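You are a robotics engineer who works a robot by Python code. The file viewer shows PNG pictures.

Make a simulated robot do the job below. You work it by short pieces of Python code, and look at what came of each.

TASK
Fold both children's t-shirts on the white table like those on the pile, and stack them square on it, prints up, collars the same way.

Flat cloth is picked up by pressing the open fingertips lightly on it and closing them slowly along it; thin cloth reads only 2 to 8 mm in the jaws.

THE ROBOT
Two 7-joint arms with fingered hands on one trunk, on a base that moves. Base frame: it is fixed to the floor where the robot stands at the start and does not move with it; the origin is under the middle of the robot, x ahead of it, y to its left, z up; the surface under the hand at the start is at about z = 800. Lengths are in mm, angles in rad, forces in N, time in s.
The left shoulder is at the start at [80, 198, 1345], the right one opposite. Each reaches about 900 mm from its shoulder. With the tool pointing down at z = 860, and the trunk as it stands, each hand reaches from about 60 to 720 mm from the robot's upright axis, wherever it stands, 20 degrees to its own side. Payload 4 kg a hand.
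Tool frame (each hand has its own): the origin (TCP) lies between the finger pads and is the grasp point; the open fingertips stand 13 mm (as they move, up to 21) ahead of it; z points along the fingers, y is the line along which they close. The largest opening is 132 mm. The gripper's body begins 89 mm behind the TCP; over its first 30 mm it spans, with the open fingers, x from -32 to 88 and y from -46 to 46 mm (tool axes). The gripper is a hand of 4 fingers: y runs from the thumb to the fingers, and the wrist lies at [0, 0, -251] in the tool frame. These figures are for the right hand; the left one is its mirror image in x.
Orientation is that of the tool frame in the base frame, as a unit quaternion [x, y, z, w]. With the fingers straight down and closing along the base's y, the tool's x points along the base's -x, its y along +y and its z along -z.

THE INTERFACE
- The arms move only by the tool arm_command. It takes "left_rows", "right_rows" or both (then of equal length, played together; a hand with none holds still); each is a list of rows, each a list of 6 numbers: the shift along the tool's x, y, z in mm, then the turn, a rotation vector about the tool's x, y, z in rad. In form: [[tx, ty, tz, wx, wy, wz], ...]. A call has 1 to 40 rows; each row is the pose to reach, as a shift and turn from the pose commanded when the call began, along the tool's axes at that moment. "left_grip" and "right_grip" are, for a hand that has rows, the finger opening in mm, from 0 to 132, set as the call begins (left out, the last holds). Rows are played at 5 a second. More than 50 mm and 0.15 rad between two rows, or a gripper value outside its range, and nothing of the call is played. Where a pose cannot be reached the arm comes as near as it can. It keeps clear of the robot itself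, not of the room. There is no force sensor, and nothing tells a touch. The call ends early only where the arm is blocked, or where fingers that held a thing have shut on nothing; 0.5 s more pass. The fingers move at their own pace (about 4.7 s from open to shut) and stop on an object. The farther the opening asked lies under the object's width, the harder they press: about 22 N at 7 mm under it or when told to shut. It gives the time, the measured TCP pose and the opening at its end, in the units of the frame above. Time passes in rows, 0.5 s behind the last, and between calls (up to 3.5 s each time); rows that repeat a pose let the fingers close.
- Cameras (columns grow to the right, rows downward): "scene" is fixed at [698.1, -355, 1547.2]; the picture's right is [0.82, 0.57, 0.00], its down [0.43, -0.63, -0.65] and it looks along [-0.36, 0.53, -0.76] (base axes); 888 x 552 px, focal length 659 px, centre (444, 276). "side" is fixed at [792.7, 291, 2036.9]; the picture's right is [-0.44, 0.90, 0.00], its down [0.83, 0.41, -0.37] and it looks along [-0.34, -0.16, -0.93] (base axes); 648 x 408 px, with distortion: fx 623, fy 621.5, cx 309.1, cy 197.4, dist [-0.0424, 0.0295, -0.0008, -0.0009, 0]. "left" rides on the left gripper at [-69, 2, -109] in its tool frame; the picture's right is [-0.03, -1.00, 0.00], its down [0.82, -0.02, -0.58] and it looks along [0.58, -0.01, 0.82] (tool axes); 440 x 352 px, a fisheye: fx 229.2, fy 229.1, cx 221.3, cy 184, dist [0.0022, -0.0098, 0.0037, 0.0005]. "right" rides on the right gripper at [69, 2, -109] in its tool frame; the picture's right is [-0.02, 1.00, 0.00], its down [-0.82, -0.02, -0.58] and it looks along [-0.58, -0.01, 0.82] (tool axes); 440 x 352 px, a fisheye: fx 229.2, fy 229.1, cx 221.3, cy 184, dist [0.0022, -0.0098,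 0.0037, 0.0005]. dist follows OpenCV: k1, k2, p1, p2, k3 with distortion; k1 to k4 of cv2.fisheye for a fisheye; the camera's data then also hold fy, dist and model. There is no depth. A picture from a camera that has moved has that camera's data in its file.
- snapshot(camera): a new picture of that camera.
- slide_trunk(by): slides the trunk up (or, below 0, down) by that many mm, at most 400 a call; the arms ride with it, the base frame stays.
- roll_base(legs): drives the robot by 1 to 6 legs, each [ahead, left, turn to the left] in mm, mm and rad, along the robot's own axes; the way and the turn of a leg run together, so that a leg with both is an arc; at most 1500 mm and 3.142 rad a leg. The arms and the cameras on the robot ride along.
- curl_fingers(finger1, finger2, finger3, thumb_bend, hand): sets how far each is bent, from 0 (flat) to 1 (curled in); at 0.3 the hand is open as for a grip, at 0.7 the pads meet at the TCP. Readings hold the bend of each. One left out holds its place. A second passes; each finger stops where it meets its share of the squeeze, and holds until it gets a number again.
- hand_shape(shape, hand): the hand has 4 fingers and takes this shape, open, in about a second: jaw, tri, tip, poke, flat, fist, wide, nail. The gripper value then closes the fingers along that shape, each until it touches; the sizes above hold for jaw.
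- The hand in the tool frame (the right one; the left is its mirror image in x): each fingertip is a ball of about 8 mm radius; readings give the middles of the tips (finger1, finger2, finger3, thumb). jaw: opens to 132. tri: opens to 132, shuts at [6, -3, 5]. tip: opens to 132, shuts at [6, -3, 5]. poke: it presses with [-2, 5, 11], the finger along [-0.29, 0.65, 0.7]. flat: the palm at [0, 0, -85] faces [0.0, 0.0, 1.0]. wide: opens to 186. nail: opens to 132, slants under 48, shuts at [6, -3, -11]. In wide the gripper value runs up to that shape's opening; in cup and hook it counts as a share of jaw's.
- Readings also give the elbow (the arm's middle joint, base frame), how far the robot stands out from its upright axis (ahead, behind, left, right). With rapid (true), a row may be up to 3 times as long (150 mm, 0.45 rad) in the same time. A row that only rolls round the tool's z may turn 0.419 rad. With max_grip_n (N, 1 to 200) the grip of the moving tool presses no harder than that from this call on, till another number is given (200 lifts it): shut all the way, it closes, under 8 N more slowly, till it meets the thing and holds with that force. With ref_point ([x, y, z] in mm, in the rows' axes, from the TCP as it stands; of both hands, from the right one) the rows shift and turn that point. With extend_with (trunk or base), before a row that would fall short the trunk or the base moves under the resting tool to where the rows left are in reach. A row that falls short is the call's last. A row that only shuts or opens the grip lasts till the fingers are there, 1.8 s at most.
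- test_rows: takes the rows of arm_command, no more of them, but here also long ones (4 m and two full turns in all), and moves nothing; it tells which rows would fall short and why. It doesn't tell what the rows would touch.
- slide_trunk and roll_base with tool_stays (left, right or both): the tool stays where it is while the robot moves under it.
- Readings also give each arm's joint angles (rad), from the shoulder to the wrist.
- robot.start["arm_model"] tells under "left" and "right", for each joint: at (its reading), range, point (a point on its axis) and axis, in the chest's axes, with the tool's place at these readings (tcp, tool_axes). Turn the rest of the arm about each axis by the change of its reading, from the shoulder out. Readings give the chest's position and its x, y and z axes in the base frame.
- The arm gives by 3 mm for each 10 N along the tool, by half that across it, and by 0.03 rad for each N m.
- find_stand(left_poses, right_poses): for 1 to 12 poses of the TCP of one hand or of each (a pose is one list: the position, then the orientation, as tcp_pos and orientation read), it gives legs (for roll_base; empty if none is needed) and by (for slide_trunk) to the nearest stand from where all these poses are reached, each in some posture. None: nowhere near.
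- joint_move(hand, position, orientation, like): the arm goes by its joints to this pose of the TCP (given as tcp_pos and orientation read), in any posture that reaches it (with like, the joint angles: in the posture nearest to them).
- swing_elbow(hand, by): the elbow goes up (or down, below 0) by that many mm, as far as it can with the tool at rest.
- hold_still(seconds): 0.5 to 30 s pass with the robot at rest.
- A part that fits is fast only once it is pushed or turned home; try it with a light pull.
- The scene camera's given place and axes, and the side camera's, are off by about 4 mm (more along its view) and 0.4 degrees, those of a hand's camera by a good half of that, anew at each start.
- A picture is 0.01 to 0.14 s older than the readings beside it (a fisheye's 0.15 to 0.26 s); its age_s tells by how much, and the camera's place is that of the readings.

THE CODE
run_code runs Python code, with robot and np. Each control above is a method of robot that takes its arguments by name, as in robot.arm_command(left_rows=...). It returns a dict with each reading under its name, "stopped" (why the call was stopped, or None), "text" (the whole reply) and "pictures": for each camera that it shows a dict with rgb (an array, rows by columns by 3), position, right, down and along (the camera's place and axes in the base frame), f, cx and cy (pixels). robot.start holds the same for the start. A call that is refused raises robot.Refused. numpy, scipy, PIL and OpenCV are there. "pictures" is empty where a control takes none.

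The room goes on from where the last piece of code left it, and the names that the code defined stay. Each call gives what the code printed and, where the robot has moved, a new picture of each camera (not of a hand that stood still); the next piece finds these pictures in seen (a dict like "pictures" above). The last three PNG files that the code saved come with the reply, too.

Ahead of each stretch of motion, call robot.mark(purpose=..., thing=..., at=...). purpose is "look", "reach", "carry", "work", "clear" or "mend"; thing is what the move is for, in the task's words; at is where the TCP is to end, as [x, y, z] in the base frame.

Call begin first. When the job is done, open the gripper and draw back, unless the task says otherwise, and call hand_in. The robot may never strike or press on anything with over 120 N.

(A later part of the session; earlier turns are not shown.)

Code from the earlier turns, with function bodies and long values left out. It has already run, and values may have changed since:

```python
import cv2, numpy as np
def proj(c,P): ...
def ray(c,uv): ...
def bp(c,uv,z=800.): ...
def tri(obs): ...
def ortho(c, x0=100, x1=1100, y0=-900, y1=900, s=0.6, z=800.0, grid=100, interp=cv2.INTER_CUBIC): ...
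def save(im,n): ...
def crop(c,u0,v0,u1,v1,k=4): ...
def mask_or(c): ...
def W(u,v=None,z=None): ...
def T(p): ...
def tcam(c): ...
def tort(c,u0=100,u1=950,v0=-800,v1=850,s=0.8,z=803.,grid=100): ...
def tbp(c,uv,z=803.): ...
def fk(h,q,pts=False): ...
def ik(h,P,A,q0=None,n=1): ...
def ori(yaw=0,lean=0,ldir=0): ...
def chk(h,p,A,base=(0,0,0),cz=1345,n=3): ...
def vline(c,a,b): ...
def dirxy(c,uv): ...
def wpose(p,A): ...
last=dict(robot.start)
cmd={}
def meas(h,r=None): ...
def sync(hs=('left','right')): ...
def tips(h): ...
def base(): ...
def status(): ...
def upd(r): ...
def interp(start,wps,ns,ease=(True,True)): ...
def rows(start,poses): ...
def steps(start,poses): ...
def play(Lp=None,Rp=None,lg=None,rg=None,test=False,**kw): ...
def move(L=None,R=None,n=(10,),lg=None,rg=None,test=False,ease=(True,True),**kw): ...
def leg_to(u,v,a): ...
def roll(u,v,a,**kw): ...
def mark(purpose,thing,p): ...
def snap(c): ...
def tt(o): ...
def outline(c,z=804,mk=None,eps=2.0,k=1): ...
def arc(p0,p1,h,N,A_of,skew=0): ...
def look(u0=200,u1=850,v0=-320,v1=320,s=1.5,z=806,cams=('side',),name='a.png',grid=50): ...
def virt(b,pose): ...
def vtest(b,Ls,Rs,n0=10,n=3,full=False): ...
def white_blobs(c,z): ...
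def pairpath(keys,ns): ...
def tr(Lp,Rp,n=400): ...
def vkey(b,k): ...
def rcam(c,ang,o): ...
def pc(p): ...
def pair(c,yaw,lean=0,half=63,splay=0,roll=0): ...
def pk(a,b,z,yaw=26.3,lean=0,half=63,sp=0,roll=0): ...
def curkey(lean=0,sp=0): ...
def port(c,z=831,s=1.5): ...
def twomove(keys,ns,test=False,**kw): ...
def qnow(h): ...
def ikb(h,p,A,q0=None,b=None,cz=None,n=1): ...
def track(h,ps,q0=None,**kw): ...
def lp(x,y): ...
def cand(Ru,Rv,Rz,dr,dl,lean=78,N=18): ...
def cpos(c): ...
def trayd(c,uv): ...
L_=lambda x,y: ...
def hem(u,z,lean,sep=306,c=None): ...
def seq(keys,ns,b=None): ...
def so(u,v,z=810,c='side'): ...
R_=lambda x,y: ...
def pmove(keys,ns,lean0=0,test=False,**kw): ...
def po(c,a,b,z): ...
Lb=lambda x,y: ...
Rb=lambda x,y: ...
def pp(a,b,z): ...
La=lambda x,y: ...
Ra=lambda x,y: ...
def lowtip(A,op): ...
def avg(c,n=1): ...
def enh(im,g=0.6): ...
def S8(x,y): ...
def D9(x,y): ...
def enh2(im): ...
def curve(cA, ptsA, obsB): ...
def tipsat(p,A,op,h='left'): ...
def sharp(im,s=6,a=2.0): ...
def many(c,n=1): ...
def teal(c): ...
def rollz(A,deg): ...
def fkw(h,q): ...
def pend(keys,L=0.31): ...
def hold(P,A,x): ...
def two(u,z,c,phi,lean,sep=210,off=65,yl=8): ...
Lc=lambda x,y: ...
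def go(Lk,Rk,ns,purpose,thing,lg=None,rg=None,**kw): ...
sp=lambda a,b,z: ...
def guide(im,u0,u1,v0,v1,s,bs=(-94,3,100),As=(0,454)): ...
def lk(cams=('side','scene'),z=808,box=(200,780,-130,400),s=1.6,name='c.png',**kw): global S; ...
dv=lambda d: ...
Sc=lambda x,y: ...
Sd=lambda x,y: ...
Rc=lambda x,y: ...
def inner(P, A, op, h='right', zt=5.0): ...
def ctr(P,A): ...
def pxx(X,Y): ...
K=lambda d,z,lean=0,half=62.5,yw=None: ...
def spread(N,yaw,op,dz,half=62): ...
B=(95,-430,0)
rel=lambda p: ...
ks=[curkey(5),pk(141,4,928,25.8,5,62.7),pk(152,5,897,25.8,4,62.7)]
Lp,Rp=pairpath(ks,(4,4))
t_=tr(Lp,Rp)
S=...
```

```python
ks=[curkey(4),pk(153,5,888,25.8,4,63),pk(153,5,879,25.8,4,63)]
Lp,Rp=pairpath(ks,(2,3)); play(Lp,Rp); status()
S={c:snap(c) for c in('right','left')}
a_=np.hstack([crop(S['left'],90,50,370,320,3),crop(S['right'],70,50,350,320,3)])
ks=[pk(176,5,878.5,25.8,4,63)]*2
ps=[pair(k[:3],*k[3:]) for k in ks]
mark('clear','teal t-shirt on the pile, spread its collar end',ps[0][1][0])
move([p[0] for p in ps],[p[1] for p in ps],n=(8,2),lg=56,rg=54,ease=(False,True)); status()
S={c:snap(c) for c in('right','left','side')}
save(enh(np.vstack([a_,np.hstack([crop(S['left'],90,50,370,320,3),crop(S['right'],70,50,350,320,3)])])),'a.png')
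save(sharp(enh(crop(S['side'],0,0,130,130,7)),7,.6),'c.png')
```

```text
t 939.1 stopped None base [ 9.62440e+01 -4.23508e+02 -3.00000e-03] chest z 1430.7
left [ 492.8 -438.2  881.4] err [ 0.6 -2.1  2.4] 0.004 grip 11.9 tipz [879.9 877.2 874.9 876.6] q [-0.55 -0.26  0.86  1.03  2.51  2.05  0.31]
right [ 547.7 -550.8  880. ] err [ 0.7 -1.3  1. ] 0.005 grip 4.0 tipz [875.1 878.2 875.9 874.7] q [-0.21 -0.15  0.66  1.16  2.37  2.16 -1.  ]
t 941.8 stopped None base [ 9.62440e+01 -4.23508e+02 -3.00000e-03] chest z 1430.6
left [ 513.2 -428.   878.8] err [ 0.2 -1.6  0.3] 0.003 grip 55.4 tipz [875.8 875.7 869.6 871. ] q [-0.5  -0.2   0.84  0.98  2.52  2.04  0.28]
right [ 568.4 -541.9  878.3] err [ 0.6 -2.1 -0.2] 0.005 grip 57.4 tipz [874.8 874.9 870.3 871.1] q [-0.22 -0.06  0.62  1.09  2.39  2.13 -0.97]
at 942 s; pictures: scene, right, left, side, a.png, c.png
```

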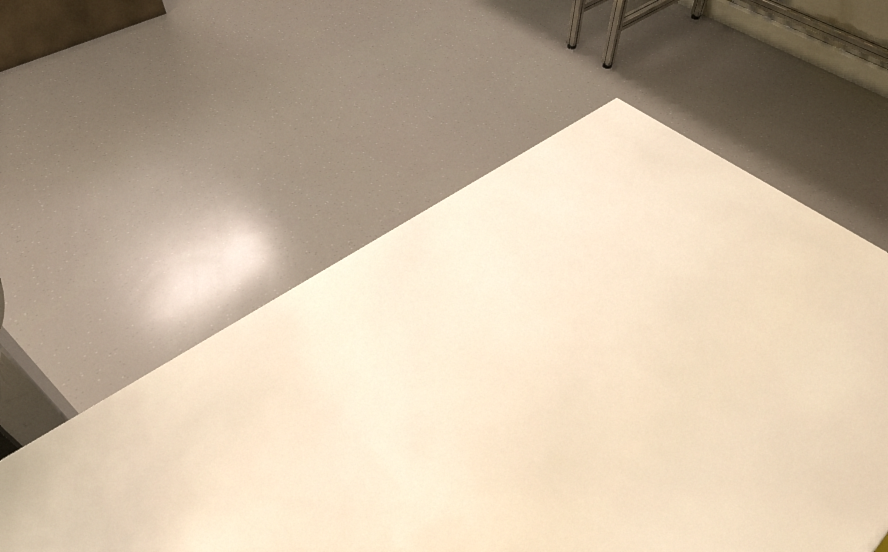

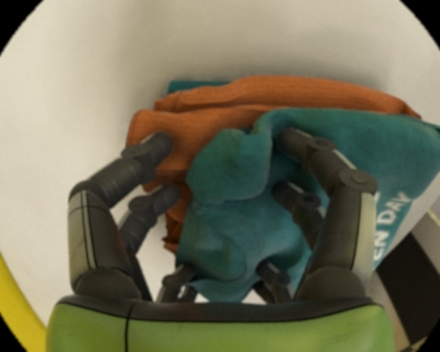

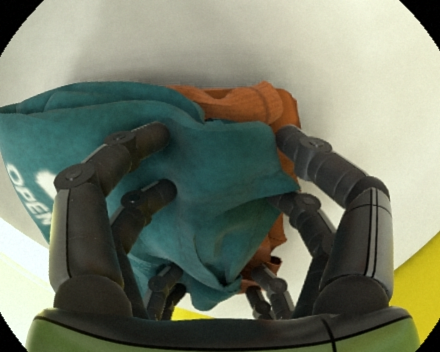

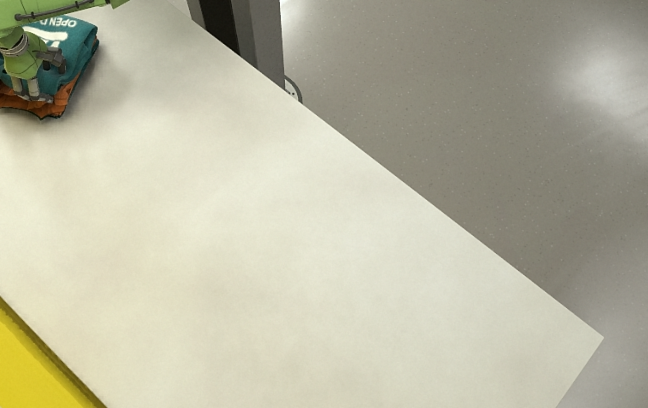

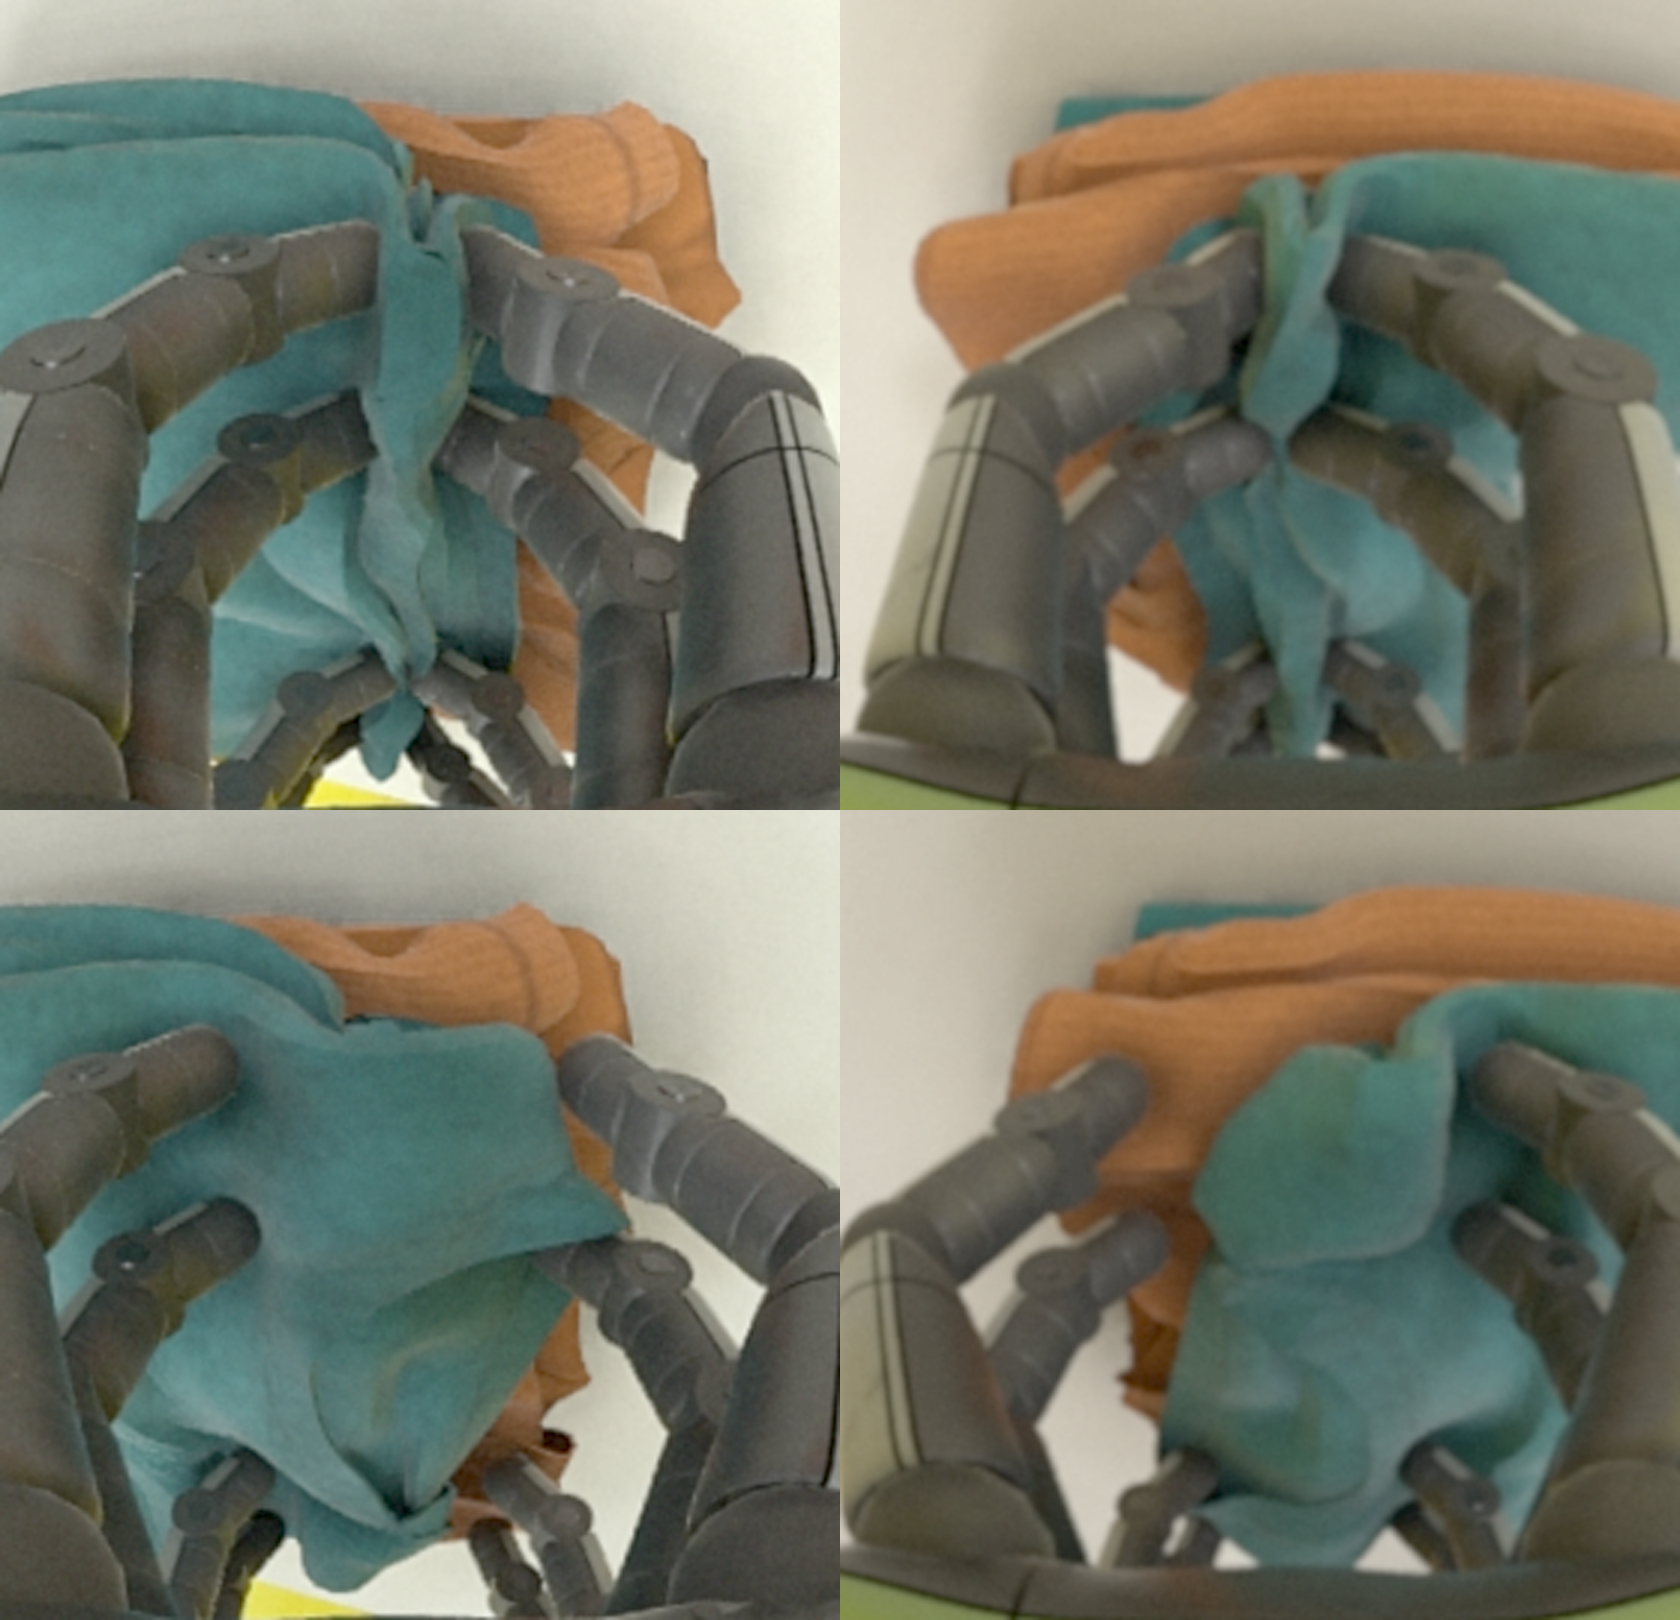

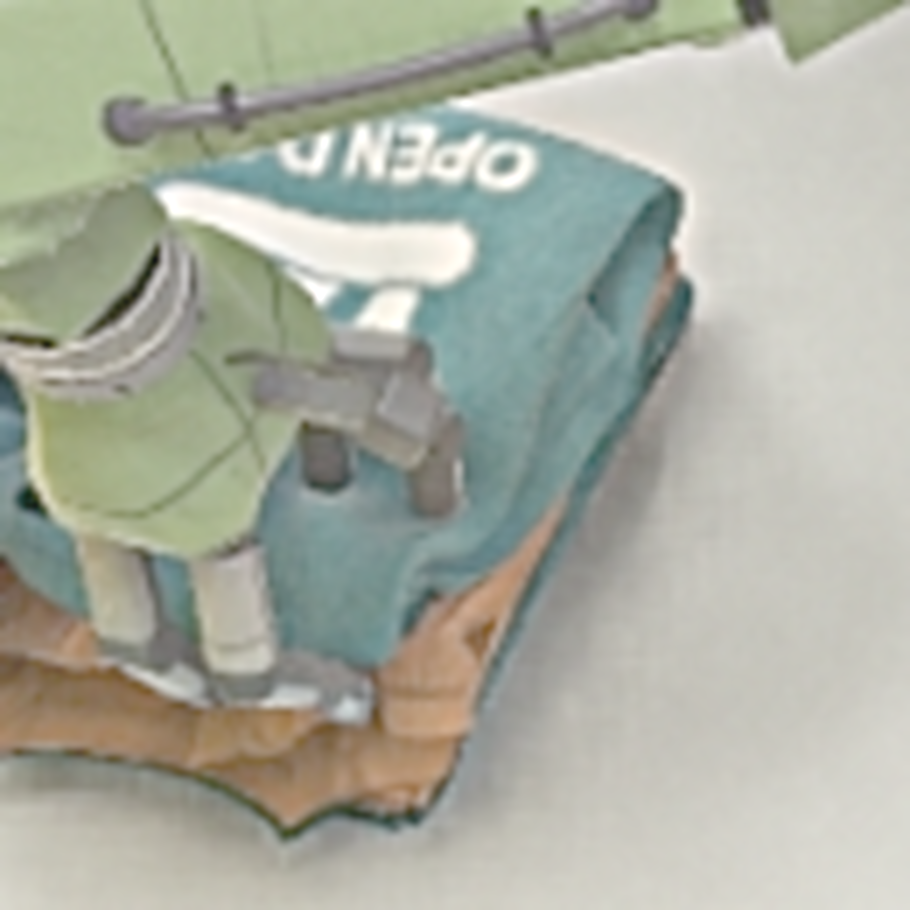

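```python
mark('clear','teal t-shirt on the pile',pk(170,-60,960)[:3])
pmove([pk(176,5,900,25.8,3,63),pk(172,5,955,25.8,0,68)],(3,4))
S={c:snap(c) for c in('right','left','side')}
save(enh(np.hstack([crop(S['left'],60,40,350,300,3.2),crop(S['right'],90,40,380,300,3.2)])),'b.png')
save(np.hstack([port(S['left'],880,2),port(S['right'],880,2),port(S['side'],880,2)]),'a.png')
save(sharp(enh(crop(S['side'],0,0,130,130,7)),7,.6),'c.png')
```

```text
every row is in reach [1.7811e+01 1.7000e-02]
t 944.0 stopped None base [ 9.62440e+01 -4.23508e+02 -3.00000e-03] chest z 1430.5
left [ 507.4 -425.4  955.3] err [ 0.3 -1.8  0.3] 0.003 grip 56.1 tipz [950.  950.4 950.3 950.2] q [-0.54 -0.35  1.07  1.09  2.31  2.28  0.17]
right [ 566.9 -548.3  954.7] err [ 0.5 -2.3 -0.3] 0.006 grip 54.1 tipz [949.3 950.  949.3 949.9] q [-0.19 -0.21  0.85  1.22  2.26  2.37 -1.15]
at 944 s; pictures: scene, right, left, side, b.png, a.png, c.png
```

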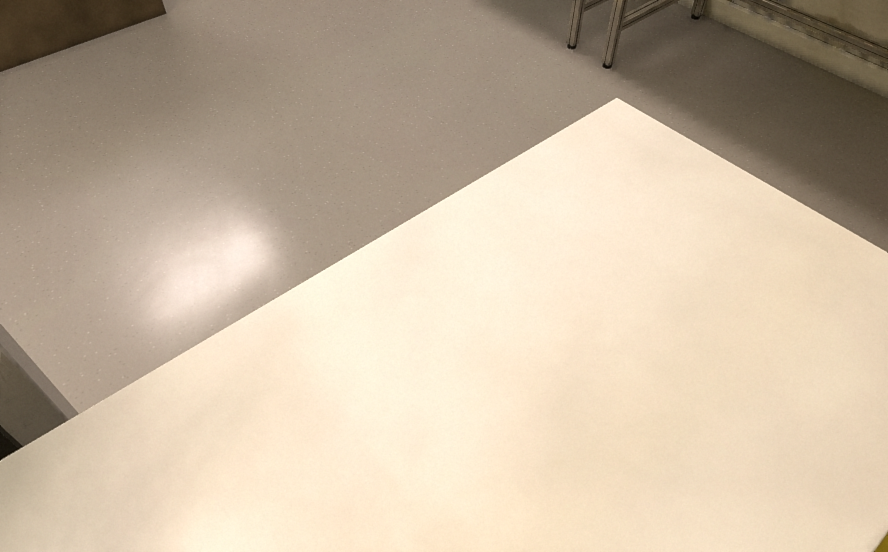

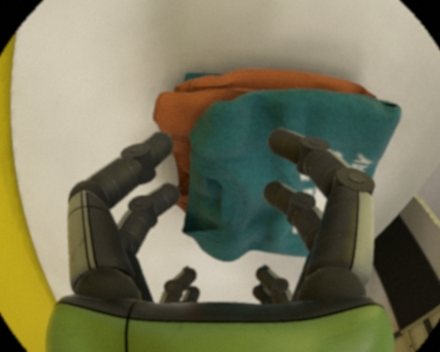

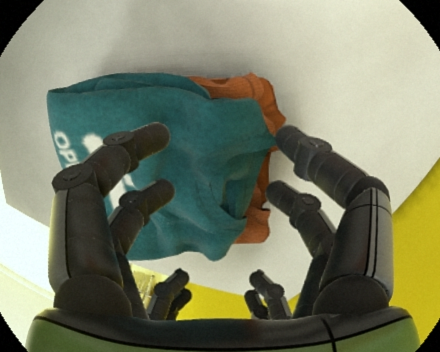

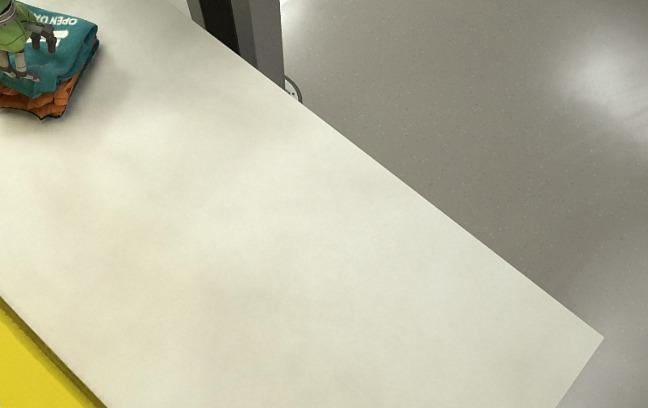

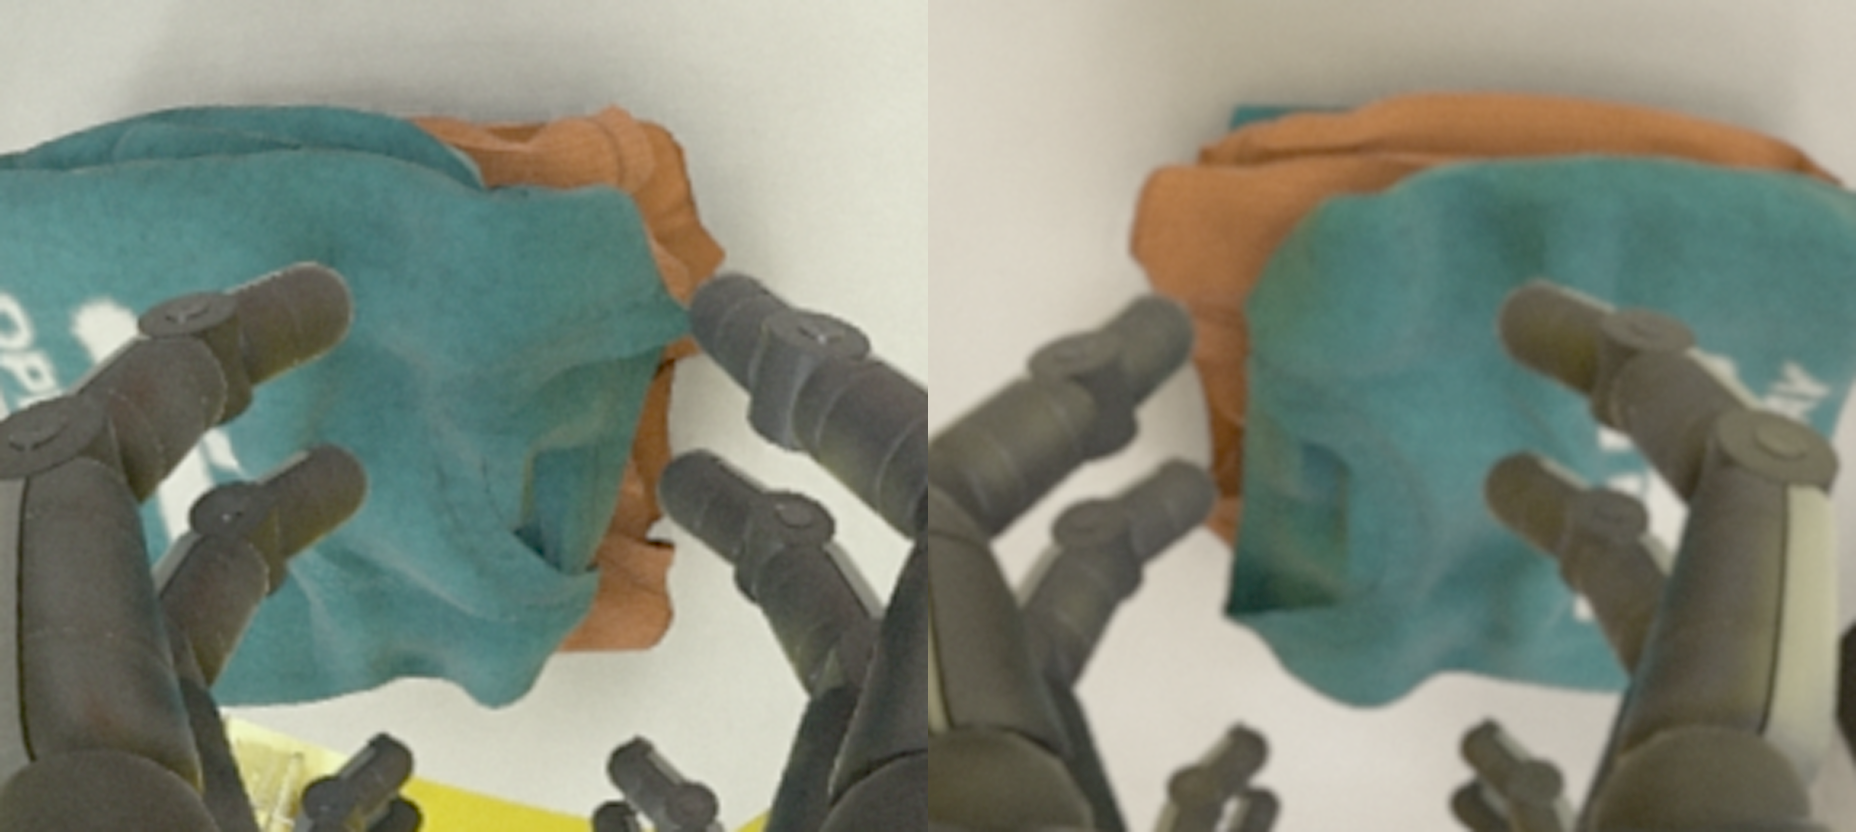

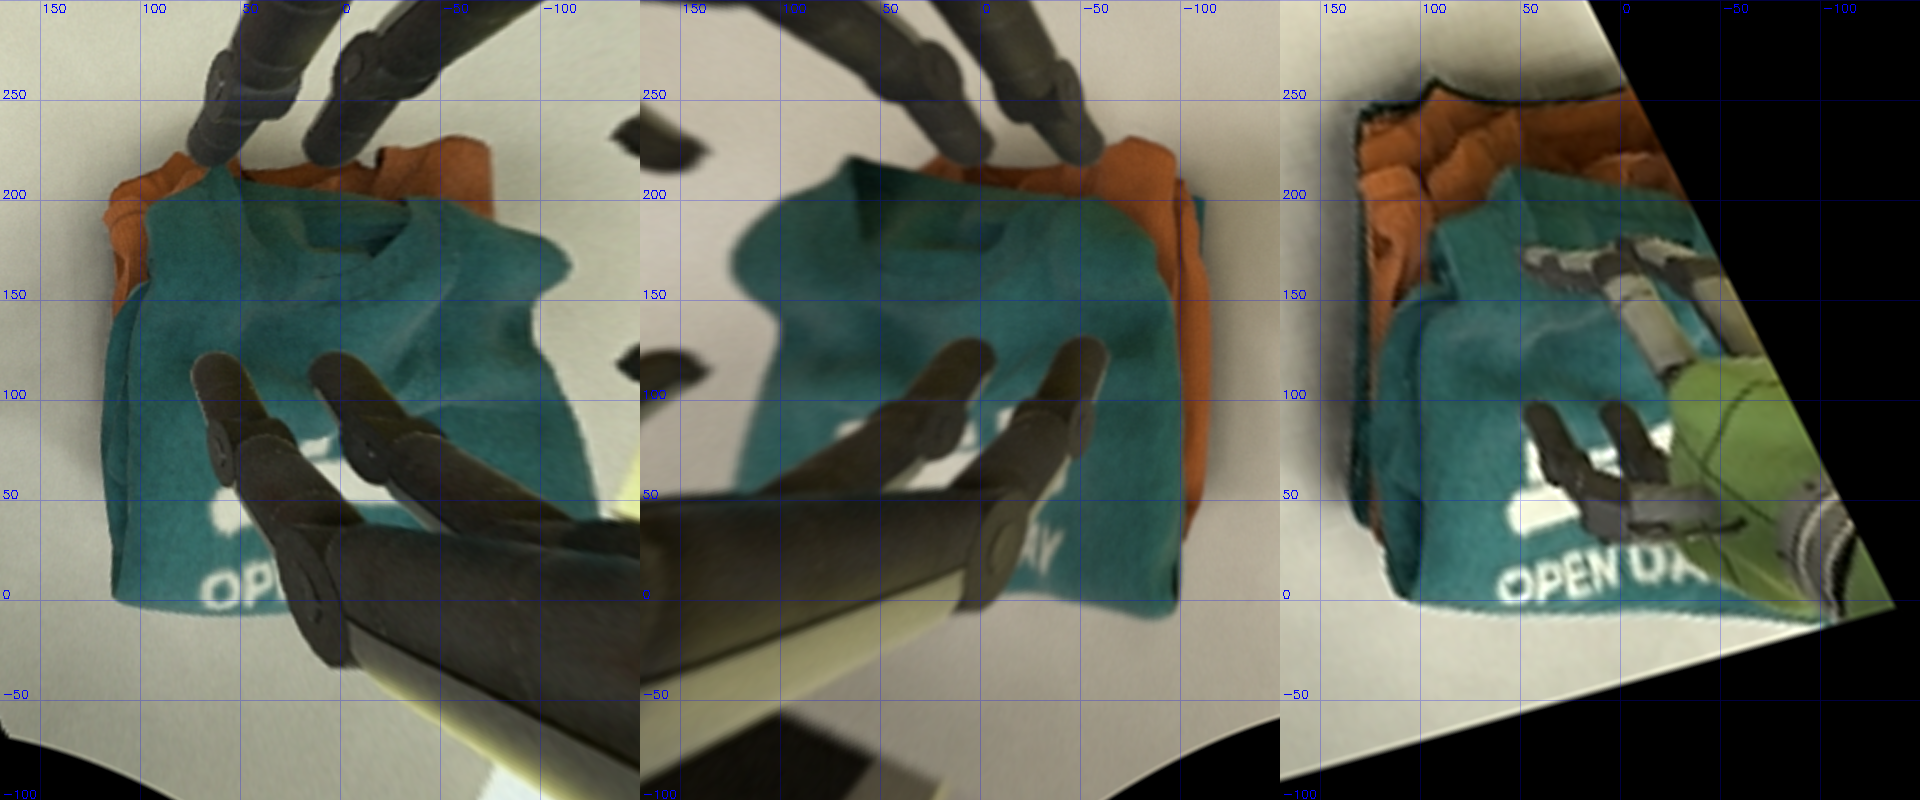

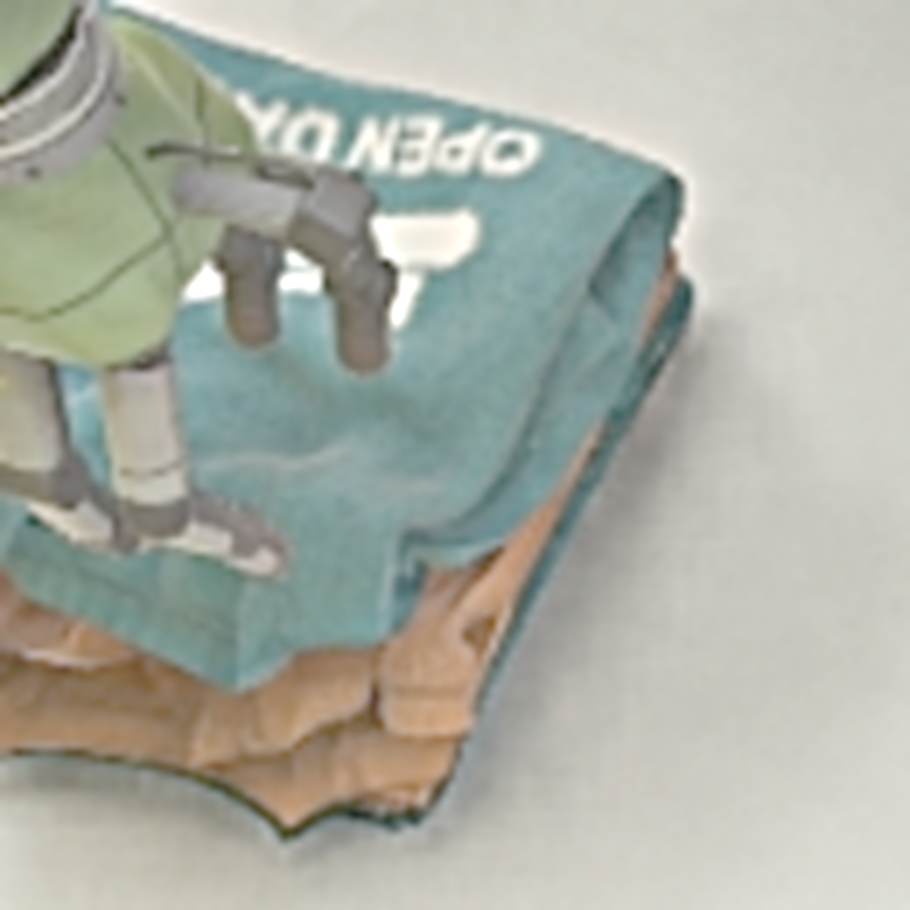

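```python
N=pp(118,6,879.5)
q=spread(N,25.8,16,4,63); q0=spread(N+[0,0,32],25.8,16,3,63)
go([q0[0],q[0]],[q0[1],q[1]],(7,4),'mend','teal t-shirt on the pile, its collar end',lg=16,rg=16)
S={c:snap(c) for c in('right','left')}
a_=np.hstack([crop(S['left'],100,60,380,320,3),crop(S['right'],60,60,340,320,3)])
ops=np.r_[np.linspace(16,92,15)[1:],92]
qs=[spread(N,25.8,o,4-3*(o-16)/76,63) for o in ops]
Lp=[a for a,b in qs]; Rp=[b for a,b in qs]; t_=tr(Lp,Rp); print(t_)
if t_.startswith('every'):
    mark('mend','teal t-shirt on the pile, smooth its collar end',Rp[-1][0]); play(Lp,Rp,92,92); status()
S={c:snap(c) for c in('side','right','left')}
save(enh(np.vstack([a_,np.hstack([crop(S['left'],100,60,380,320,3),crop(S['right'],60,60,340,320,3)])])),'b.png')
save(np.hstack([port(S['left'],878,2),port(S['right'],878,2),port(S['side'],878,2)]),'a.png')
save(sharp(enh(crop(S['side'],0,0,130,130,7)),7,.6),'c.png')
```

```text
every row is in reach [7, 4]
t 947.6 stopped None base [ 9.62440e+01 -4.23508e+02 -3.00000e-03] chest z 1430.6
left [ 474.3 -444.8  886.5] err [ 0.6 -1.4  0. ] 0.002 grip 14.9 tipz [879.9 879.  883.8 883.2] q [-0.7  -0.38  0.85  1.19  2.38  1.98  0.5 ]
right [ 529.1 -558.4  886.9] err [ 0.5 -1.6  0.4] 0.004 grip 15.5 tipz [879.6 880.5 884.4 884.1] q [-0.16 -0.37  0.65  1.45  2.53  1.96 -0.94]
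every row is in reach
t 951.1 stopped None base [ 9.62440e+01 -4.23508e+02 -3.00000e-03] chest z 1430.6
left [ 508.7 -427.8  884.5] err [ 0.2 -1.3 -0.5] 0.003 grip 27.7 tipz [879.1 879.  880.3 878.7] q [-0.55 -0.26  0.84  1.08  2.46  2.02  0.33]
right [ 563.6 -542.2  884.9] err [ 0.2 -2.3 -0.1] 0.003 grip 93.1 tipz [879.2 878.  880.4 880.3] q [-0.21 -0.15  0.64  1.21  2.44  2.08 -0.96]
at 951 s; pictures: scene, right, left, side, b.png, a.png, c.png
```

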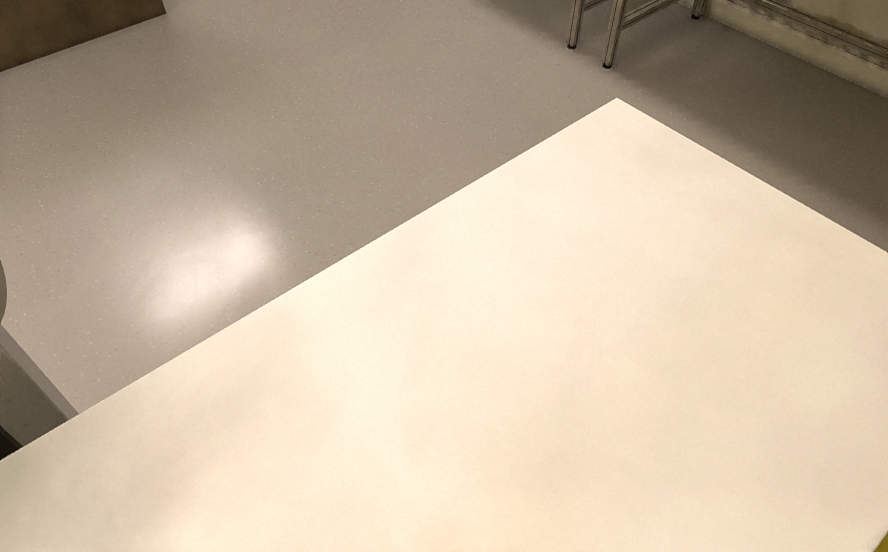

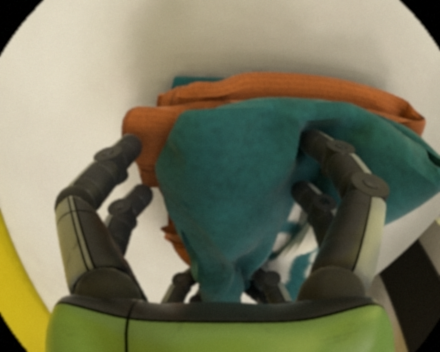

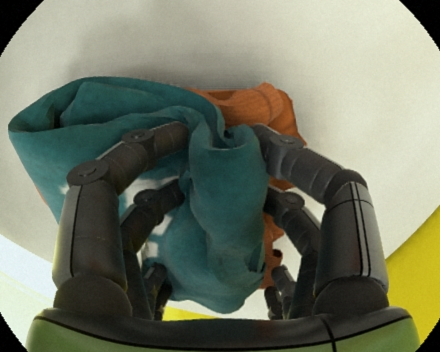

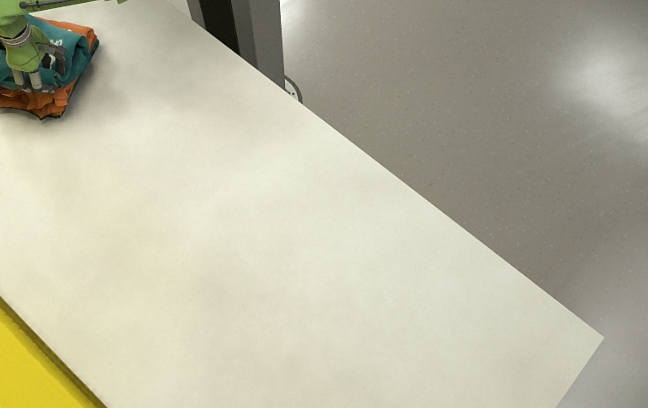

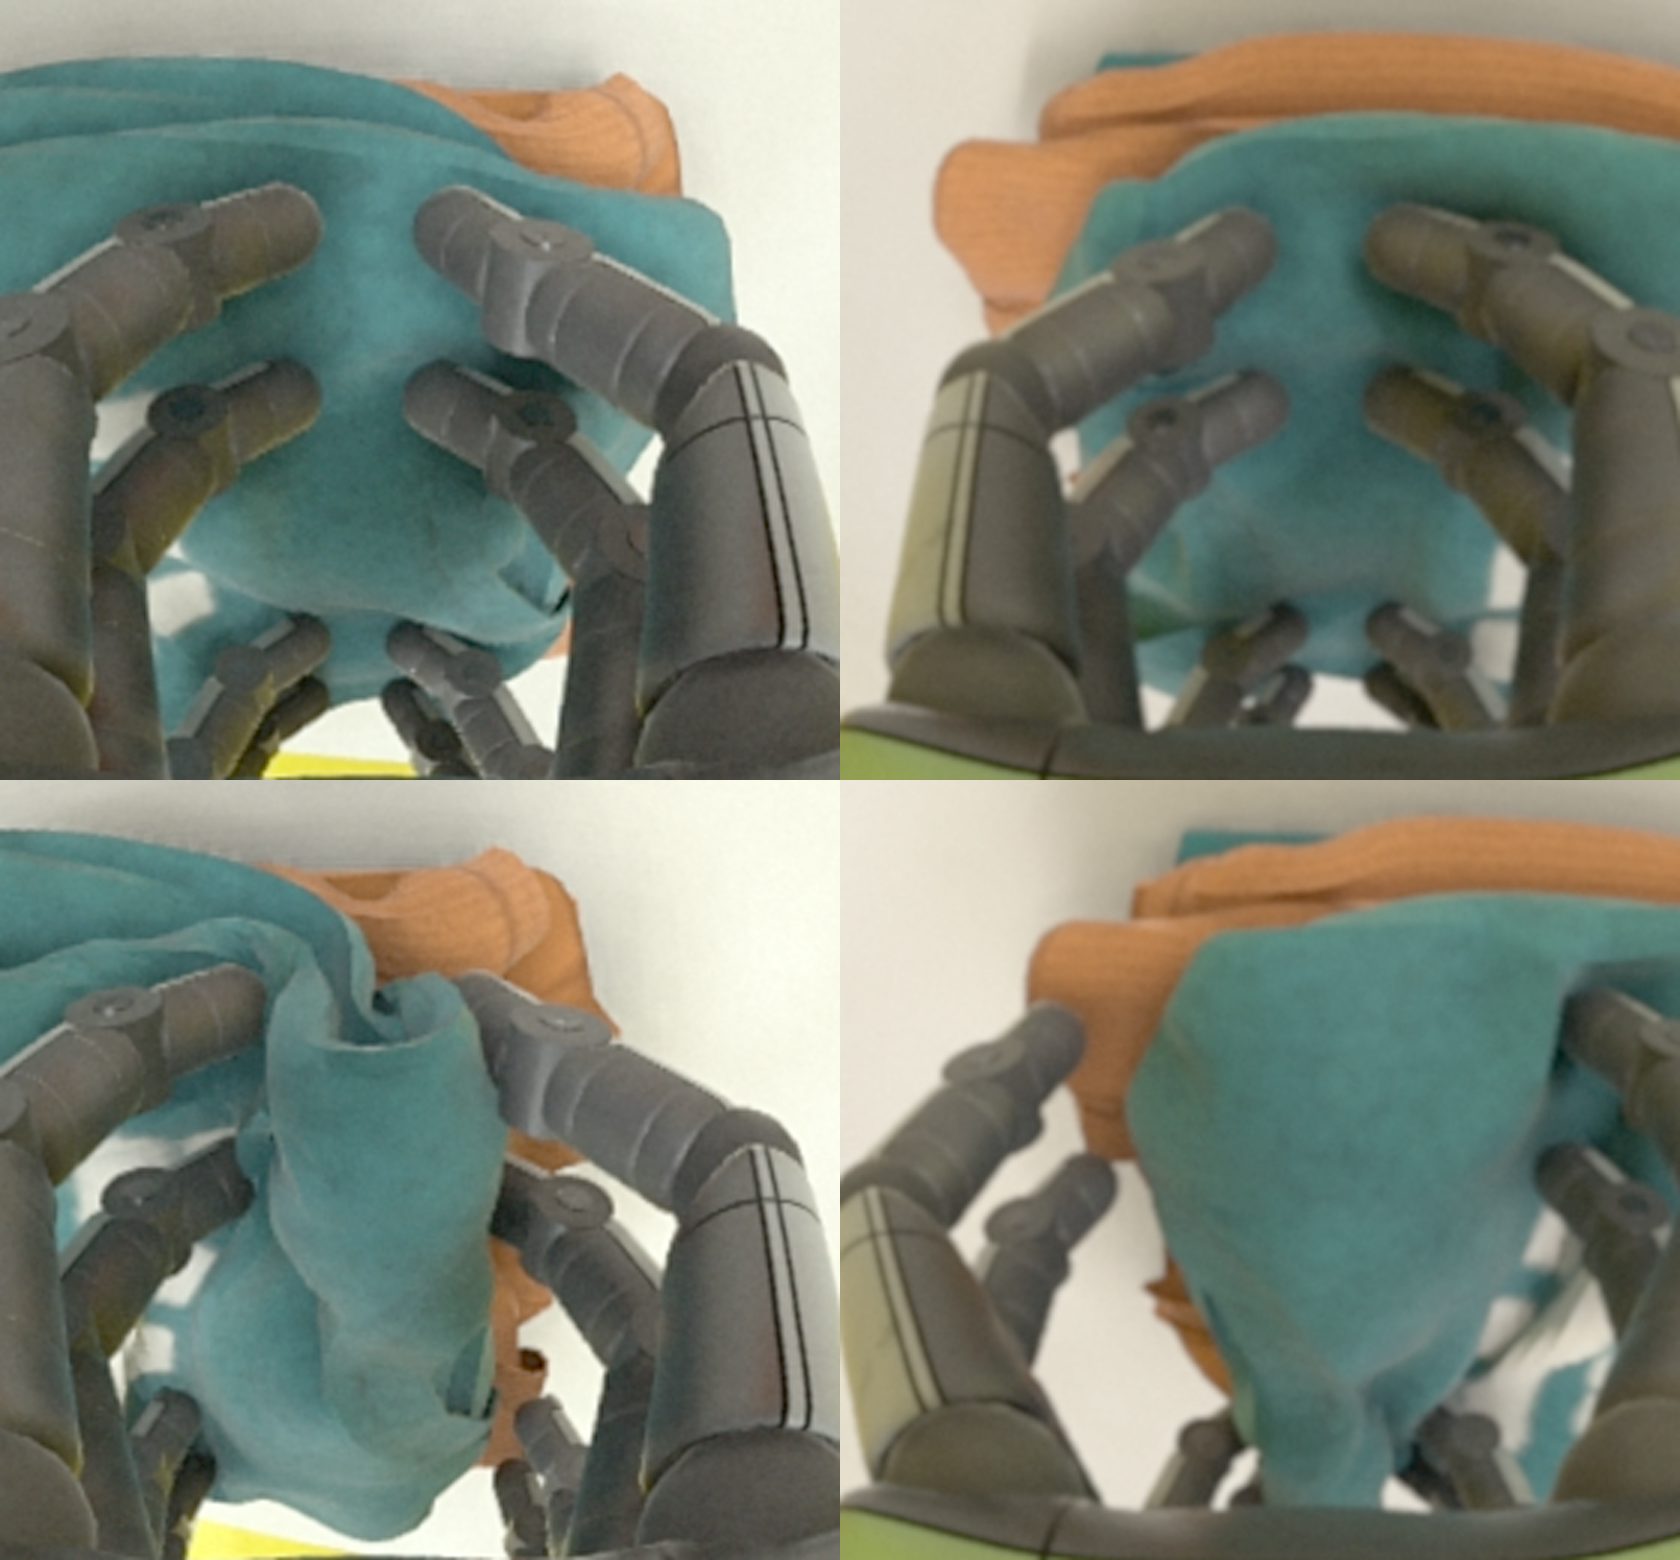

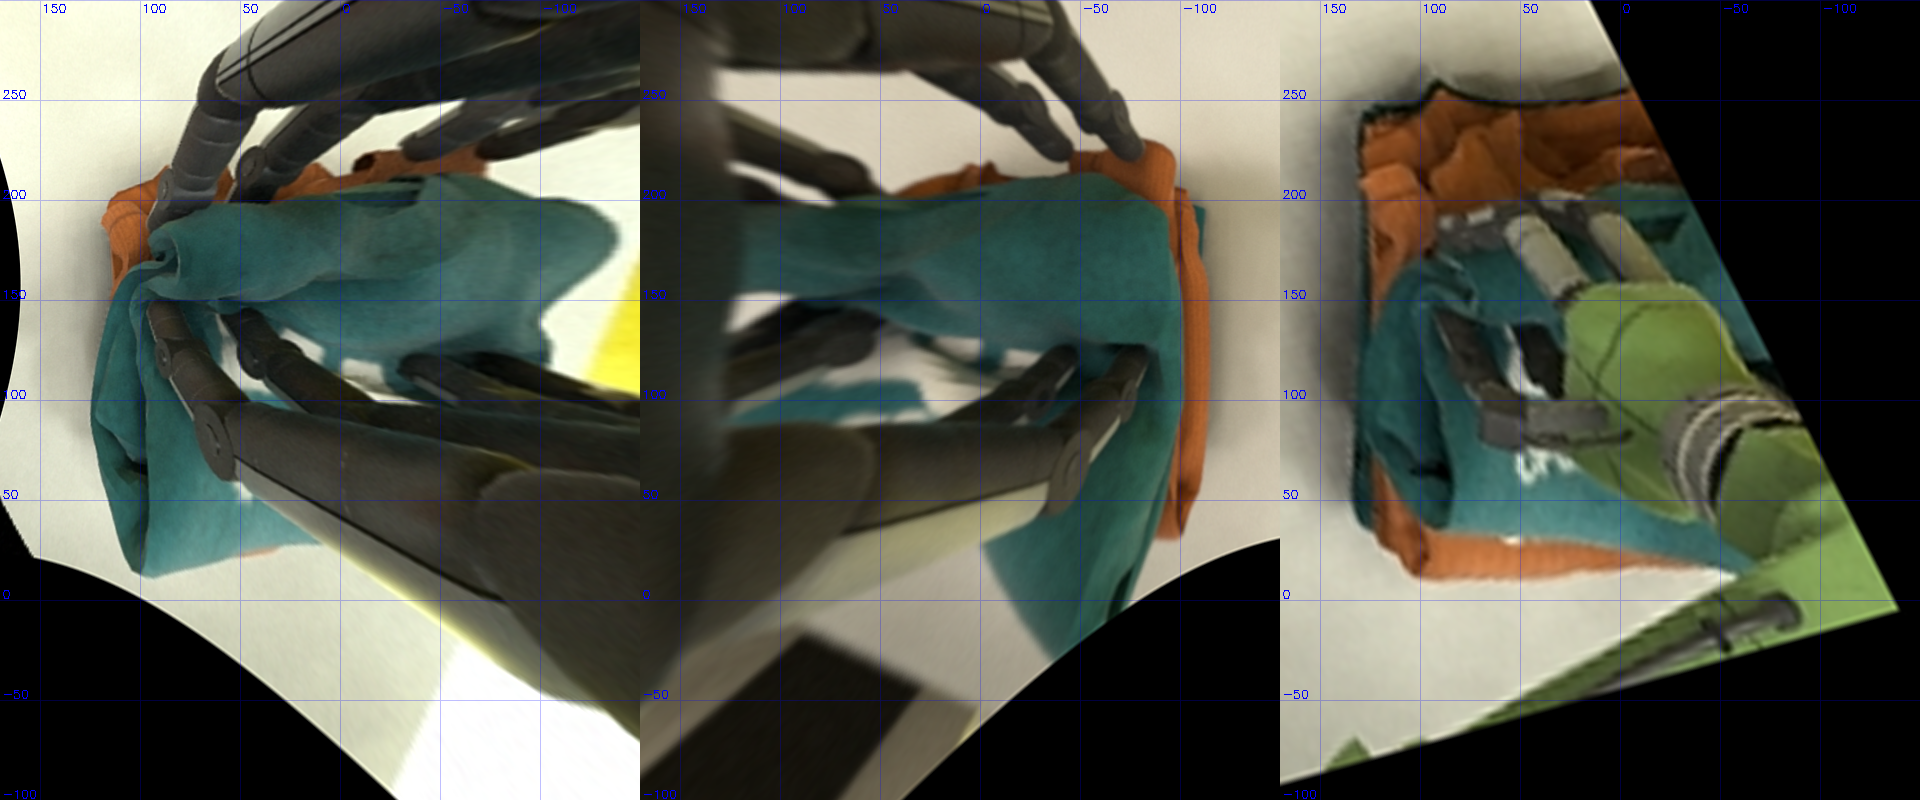

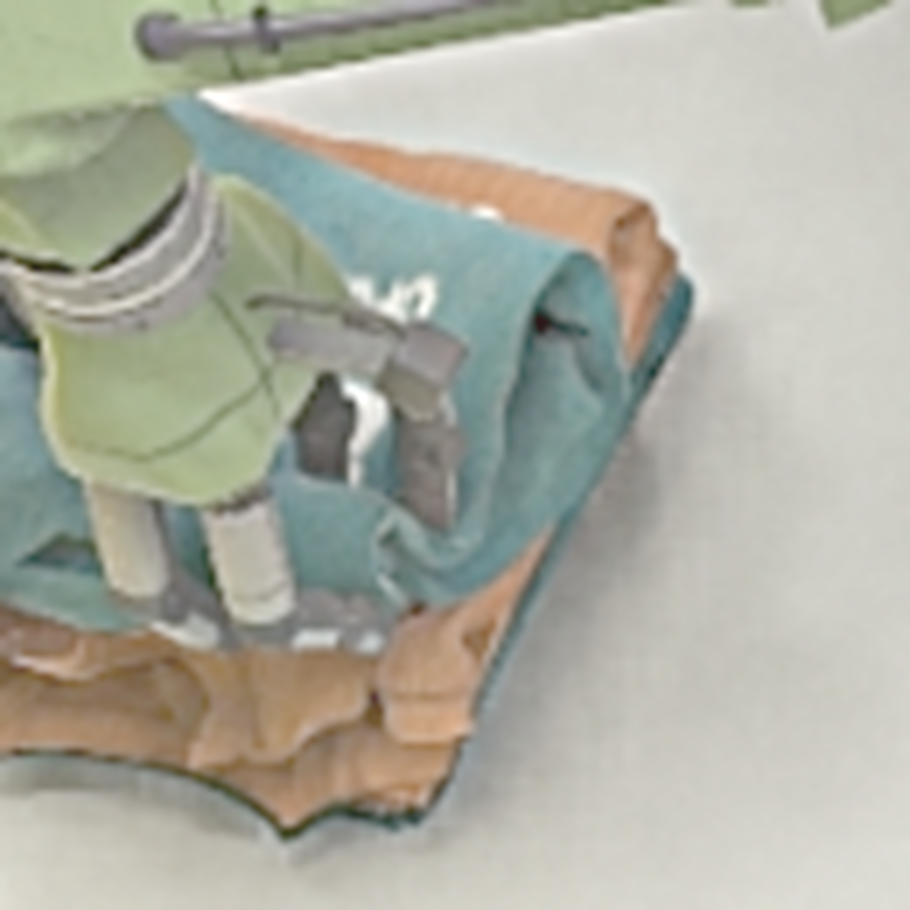

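```python
print(last['text'][:1300])
for h in('left','right'): print(h,[pc(t).tolist() for t in tips(h)])
save(sharp(enh(crop(S['left'],0,50,320,330,3.6)),3,.6),'a.png'); save(sharp(enh(crop(S['right'],110,50,440,330,3.6)),3,.6),'b.png')
```

```text
time_s: 951.1
left_tcp_pos: [381.1, -544.6, 884.5]
left_orientation: [0.771, -0.637, 0.002, -0.005]
left_gripper_width: 27.7
left_shape: jaw
left_bend: [0.6, 0.59, 0.61, 0.64]
left_fingertips: [[-17.9, 23.9, 5.2], [18.4, 26.1, 5.2], [18.6, -22.3, 4.4], [-17.6, -18.8, 6.1]]
left_joint angles: [-0.546, -0.258, 0.838, 1.075, 2.456, 2.025, 0.328]
left_elbow: [166.0, -322.0, 1147.0]
right_tcp_pos: [404.6, -669.3, 884.9]
right_orientation: [0.77, -0.637, 0.003, -0.005]
right_gripper_width: 93.1
right_shape: jaw
right_bend: [0.42, 0.42, 0.42, 0.42]
right_fingertips: [[17.1, 54.8, 5.0], [-17.3, 53.8, 6.3], [-18.5, -53.1, 5.1], [17.7, -53.4, 5.2]]
right_joint angles: [-0.208, -0.148, 0.637, 1.211, 2.438, 2.084, -0.955]
right_elbow: [94.0, -651.0, 1133.0]
left joints allow a turn about the tool's z of: [3.491, -2.793]
right joints allow a turn about the tool's z of: [4.014, -2.094]
trunk travel left (down, up): [-840.0, 0.0]
robot x, y, heading: [-16.3, -434.0, -0.264]
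stands out: [550.0, 280.0, 300.0, 280.0]
chest position: [-15.3, -435.1, 1430.6]
chest axes: [[0.9646, -0.2637, -0.0015], [0.2637, 0.9646, 0.0004], [0.0013, -0.0007, 1.0]]
left [[147.0, 86.0, 879.0], [145.0, 50.0, 879.0], [193.0, 50.0, 880.0], [189.0, 86.0, 879.0]]
right [[118.0, -76.0, 879.0], [118.0, -42.0, 878.0], [225.0, -39.0, 880.0], [226.0, -75.0, 880.0]]
at 951 s; pictures: a.png, b.png
```

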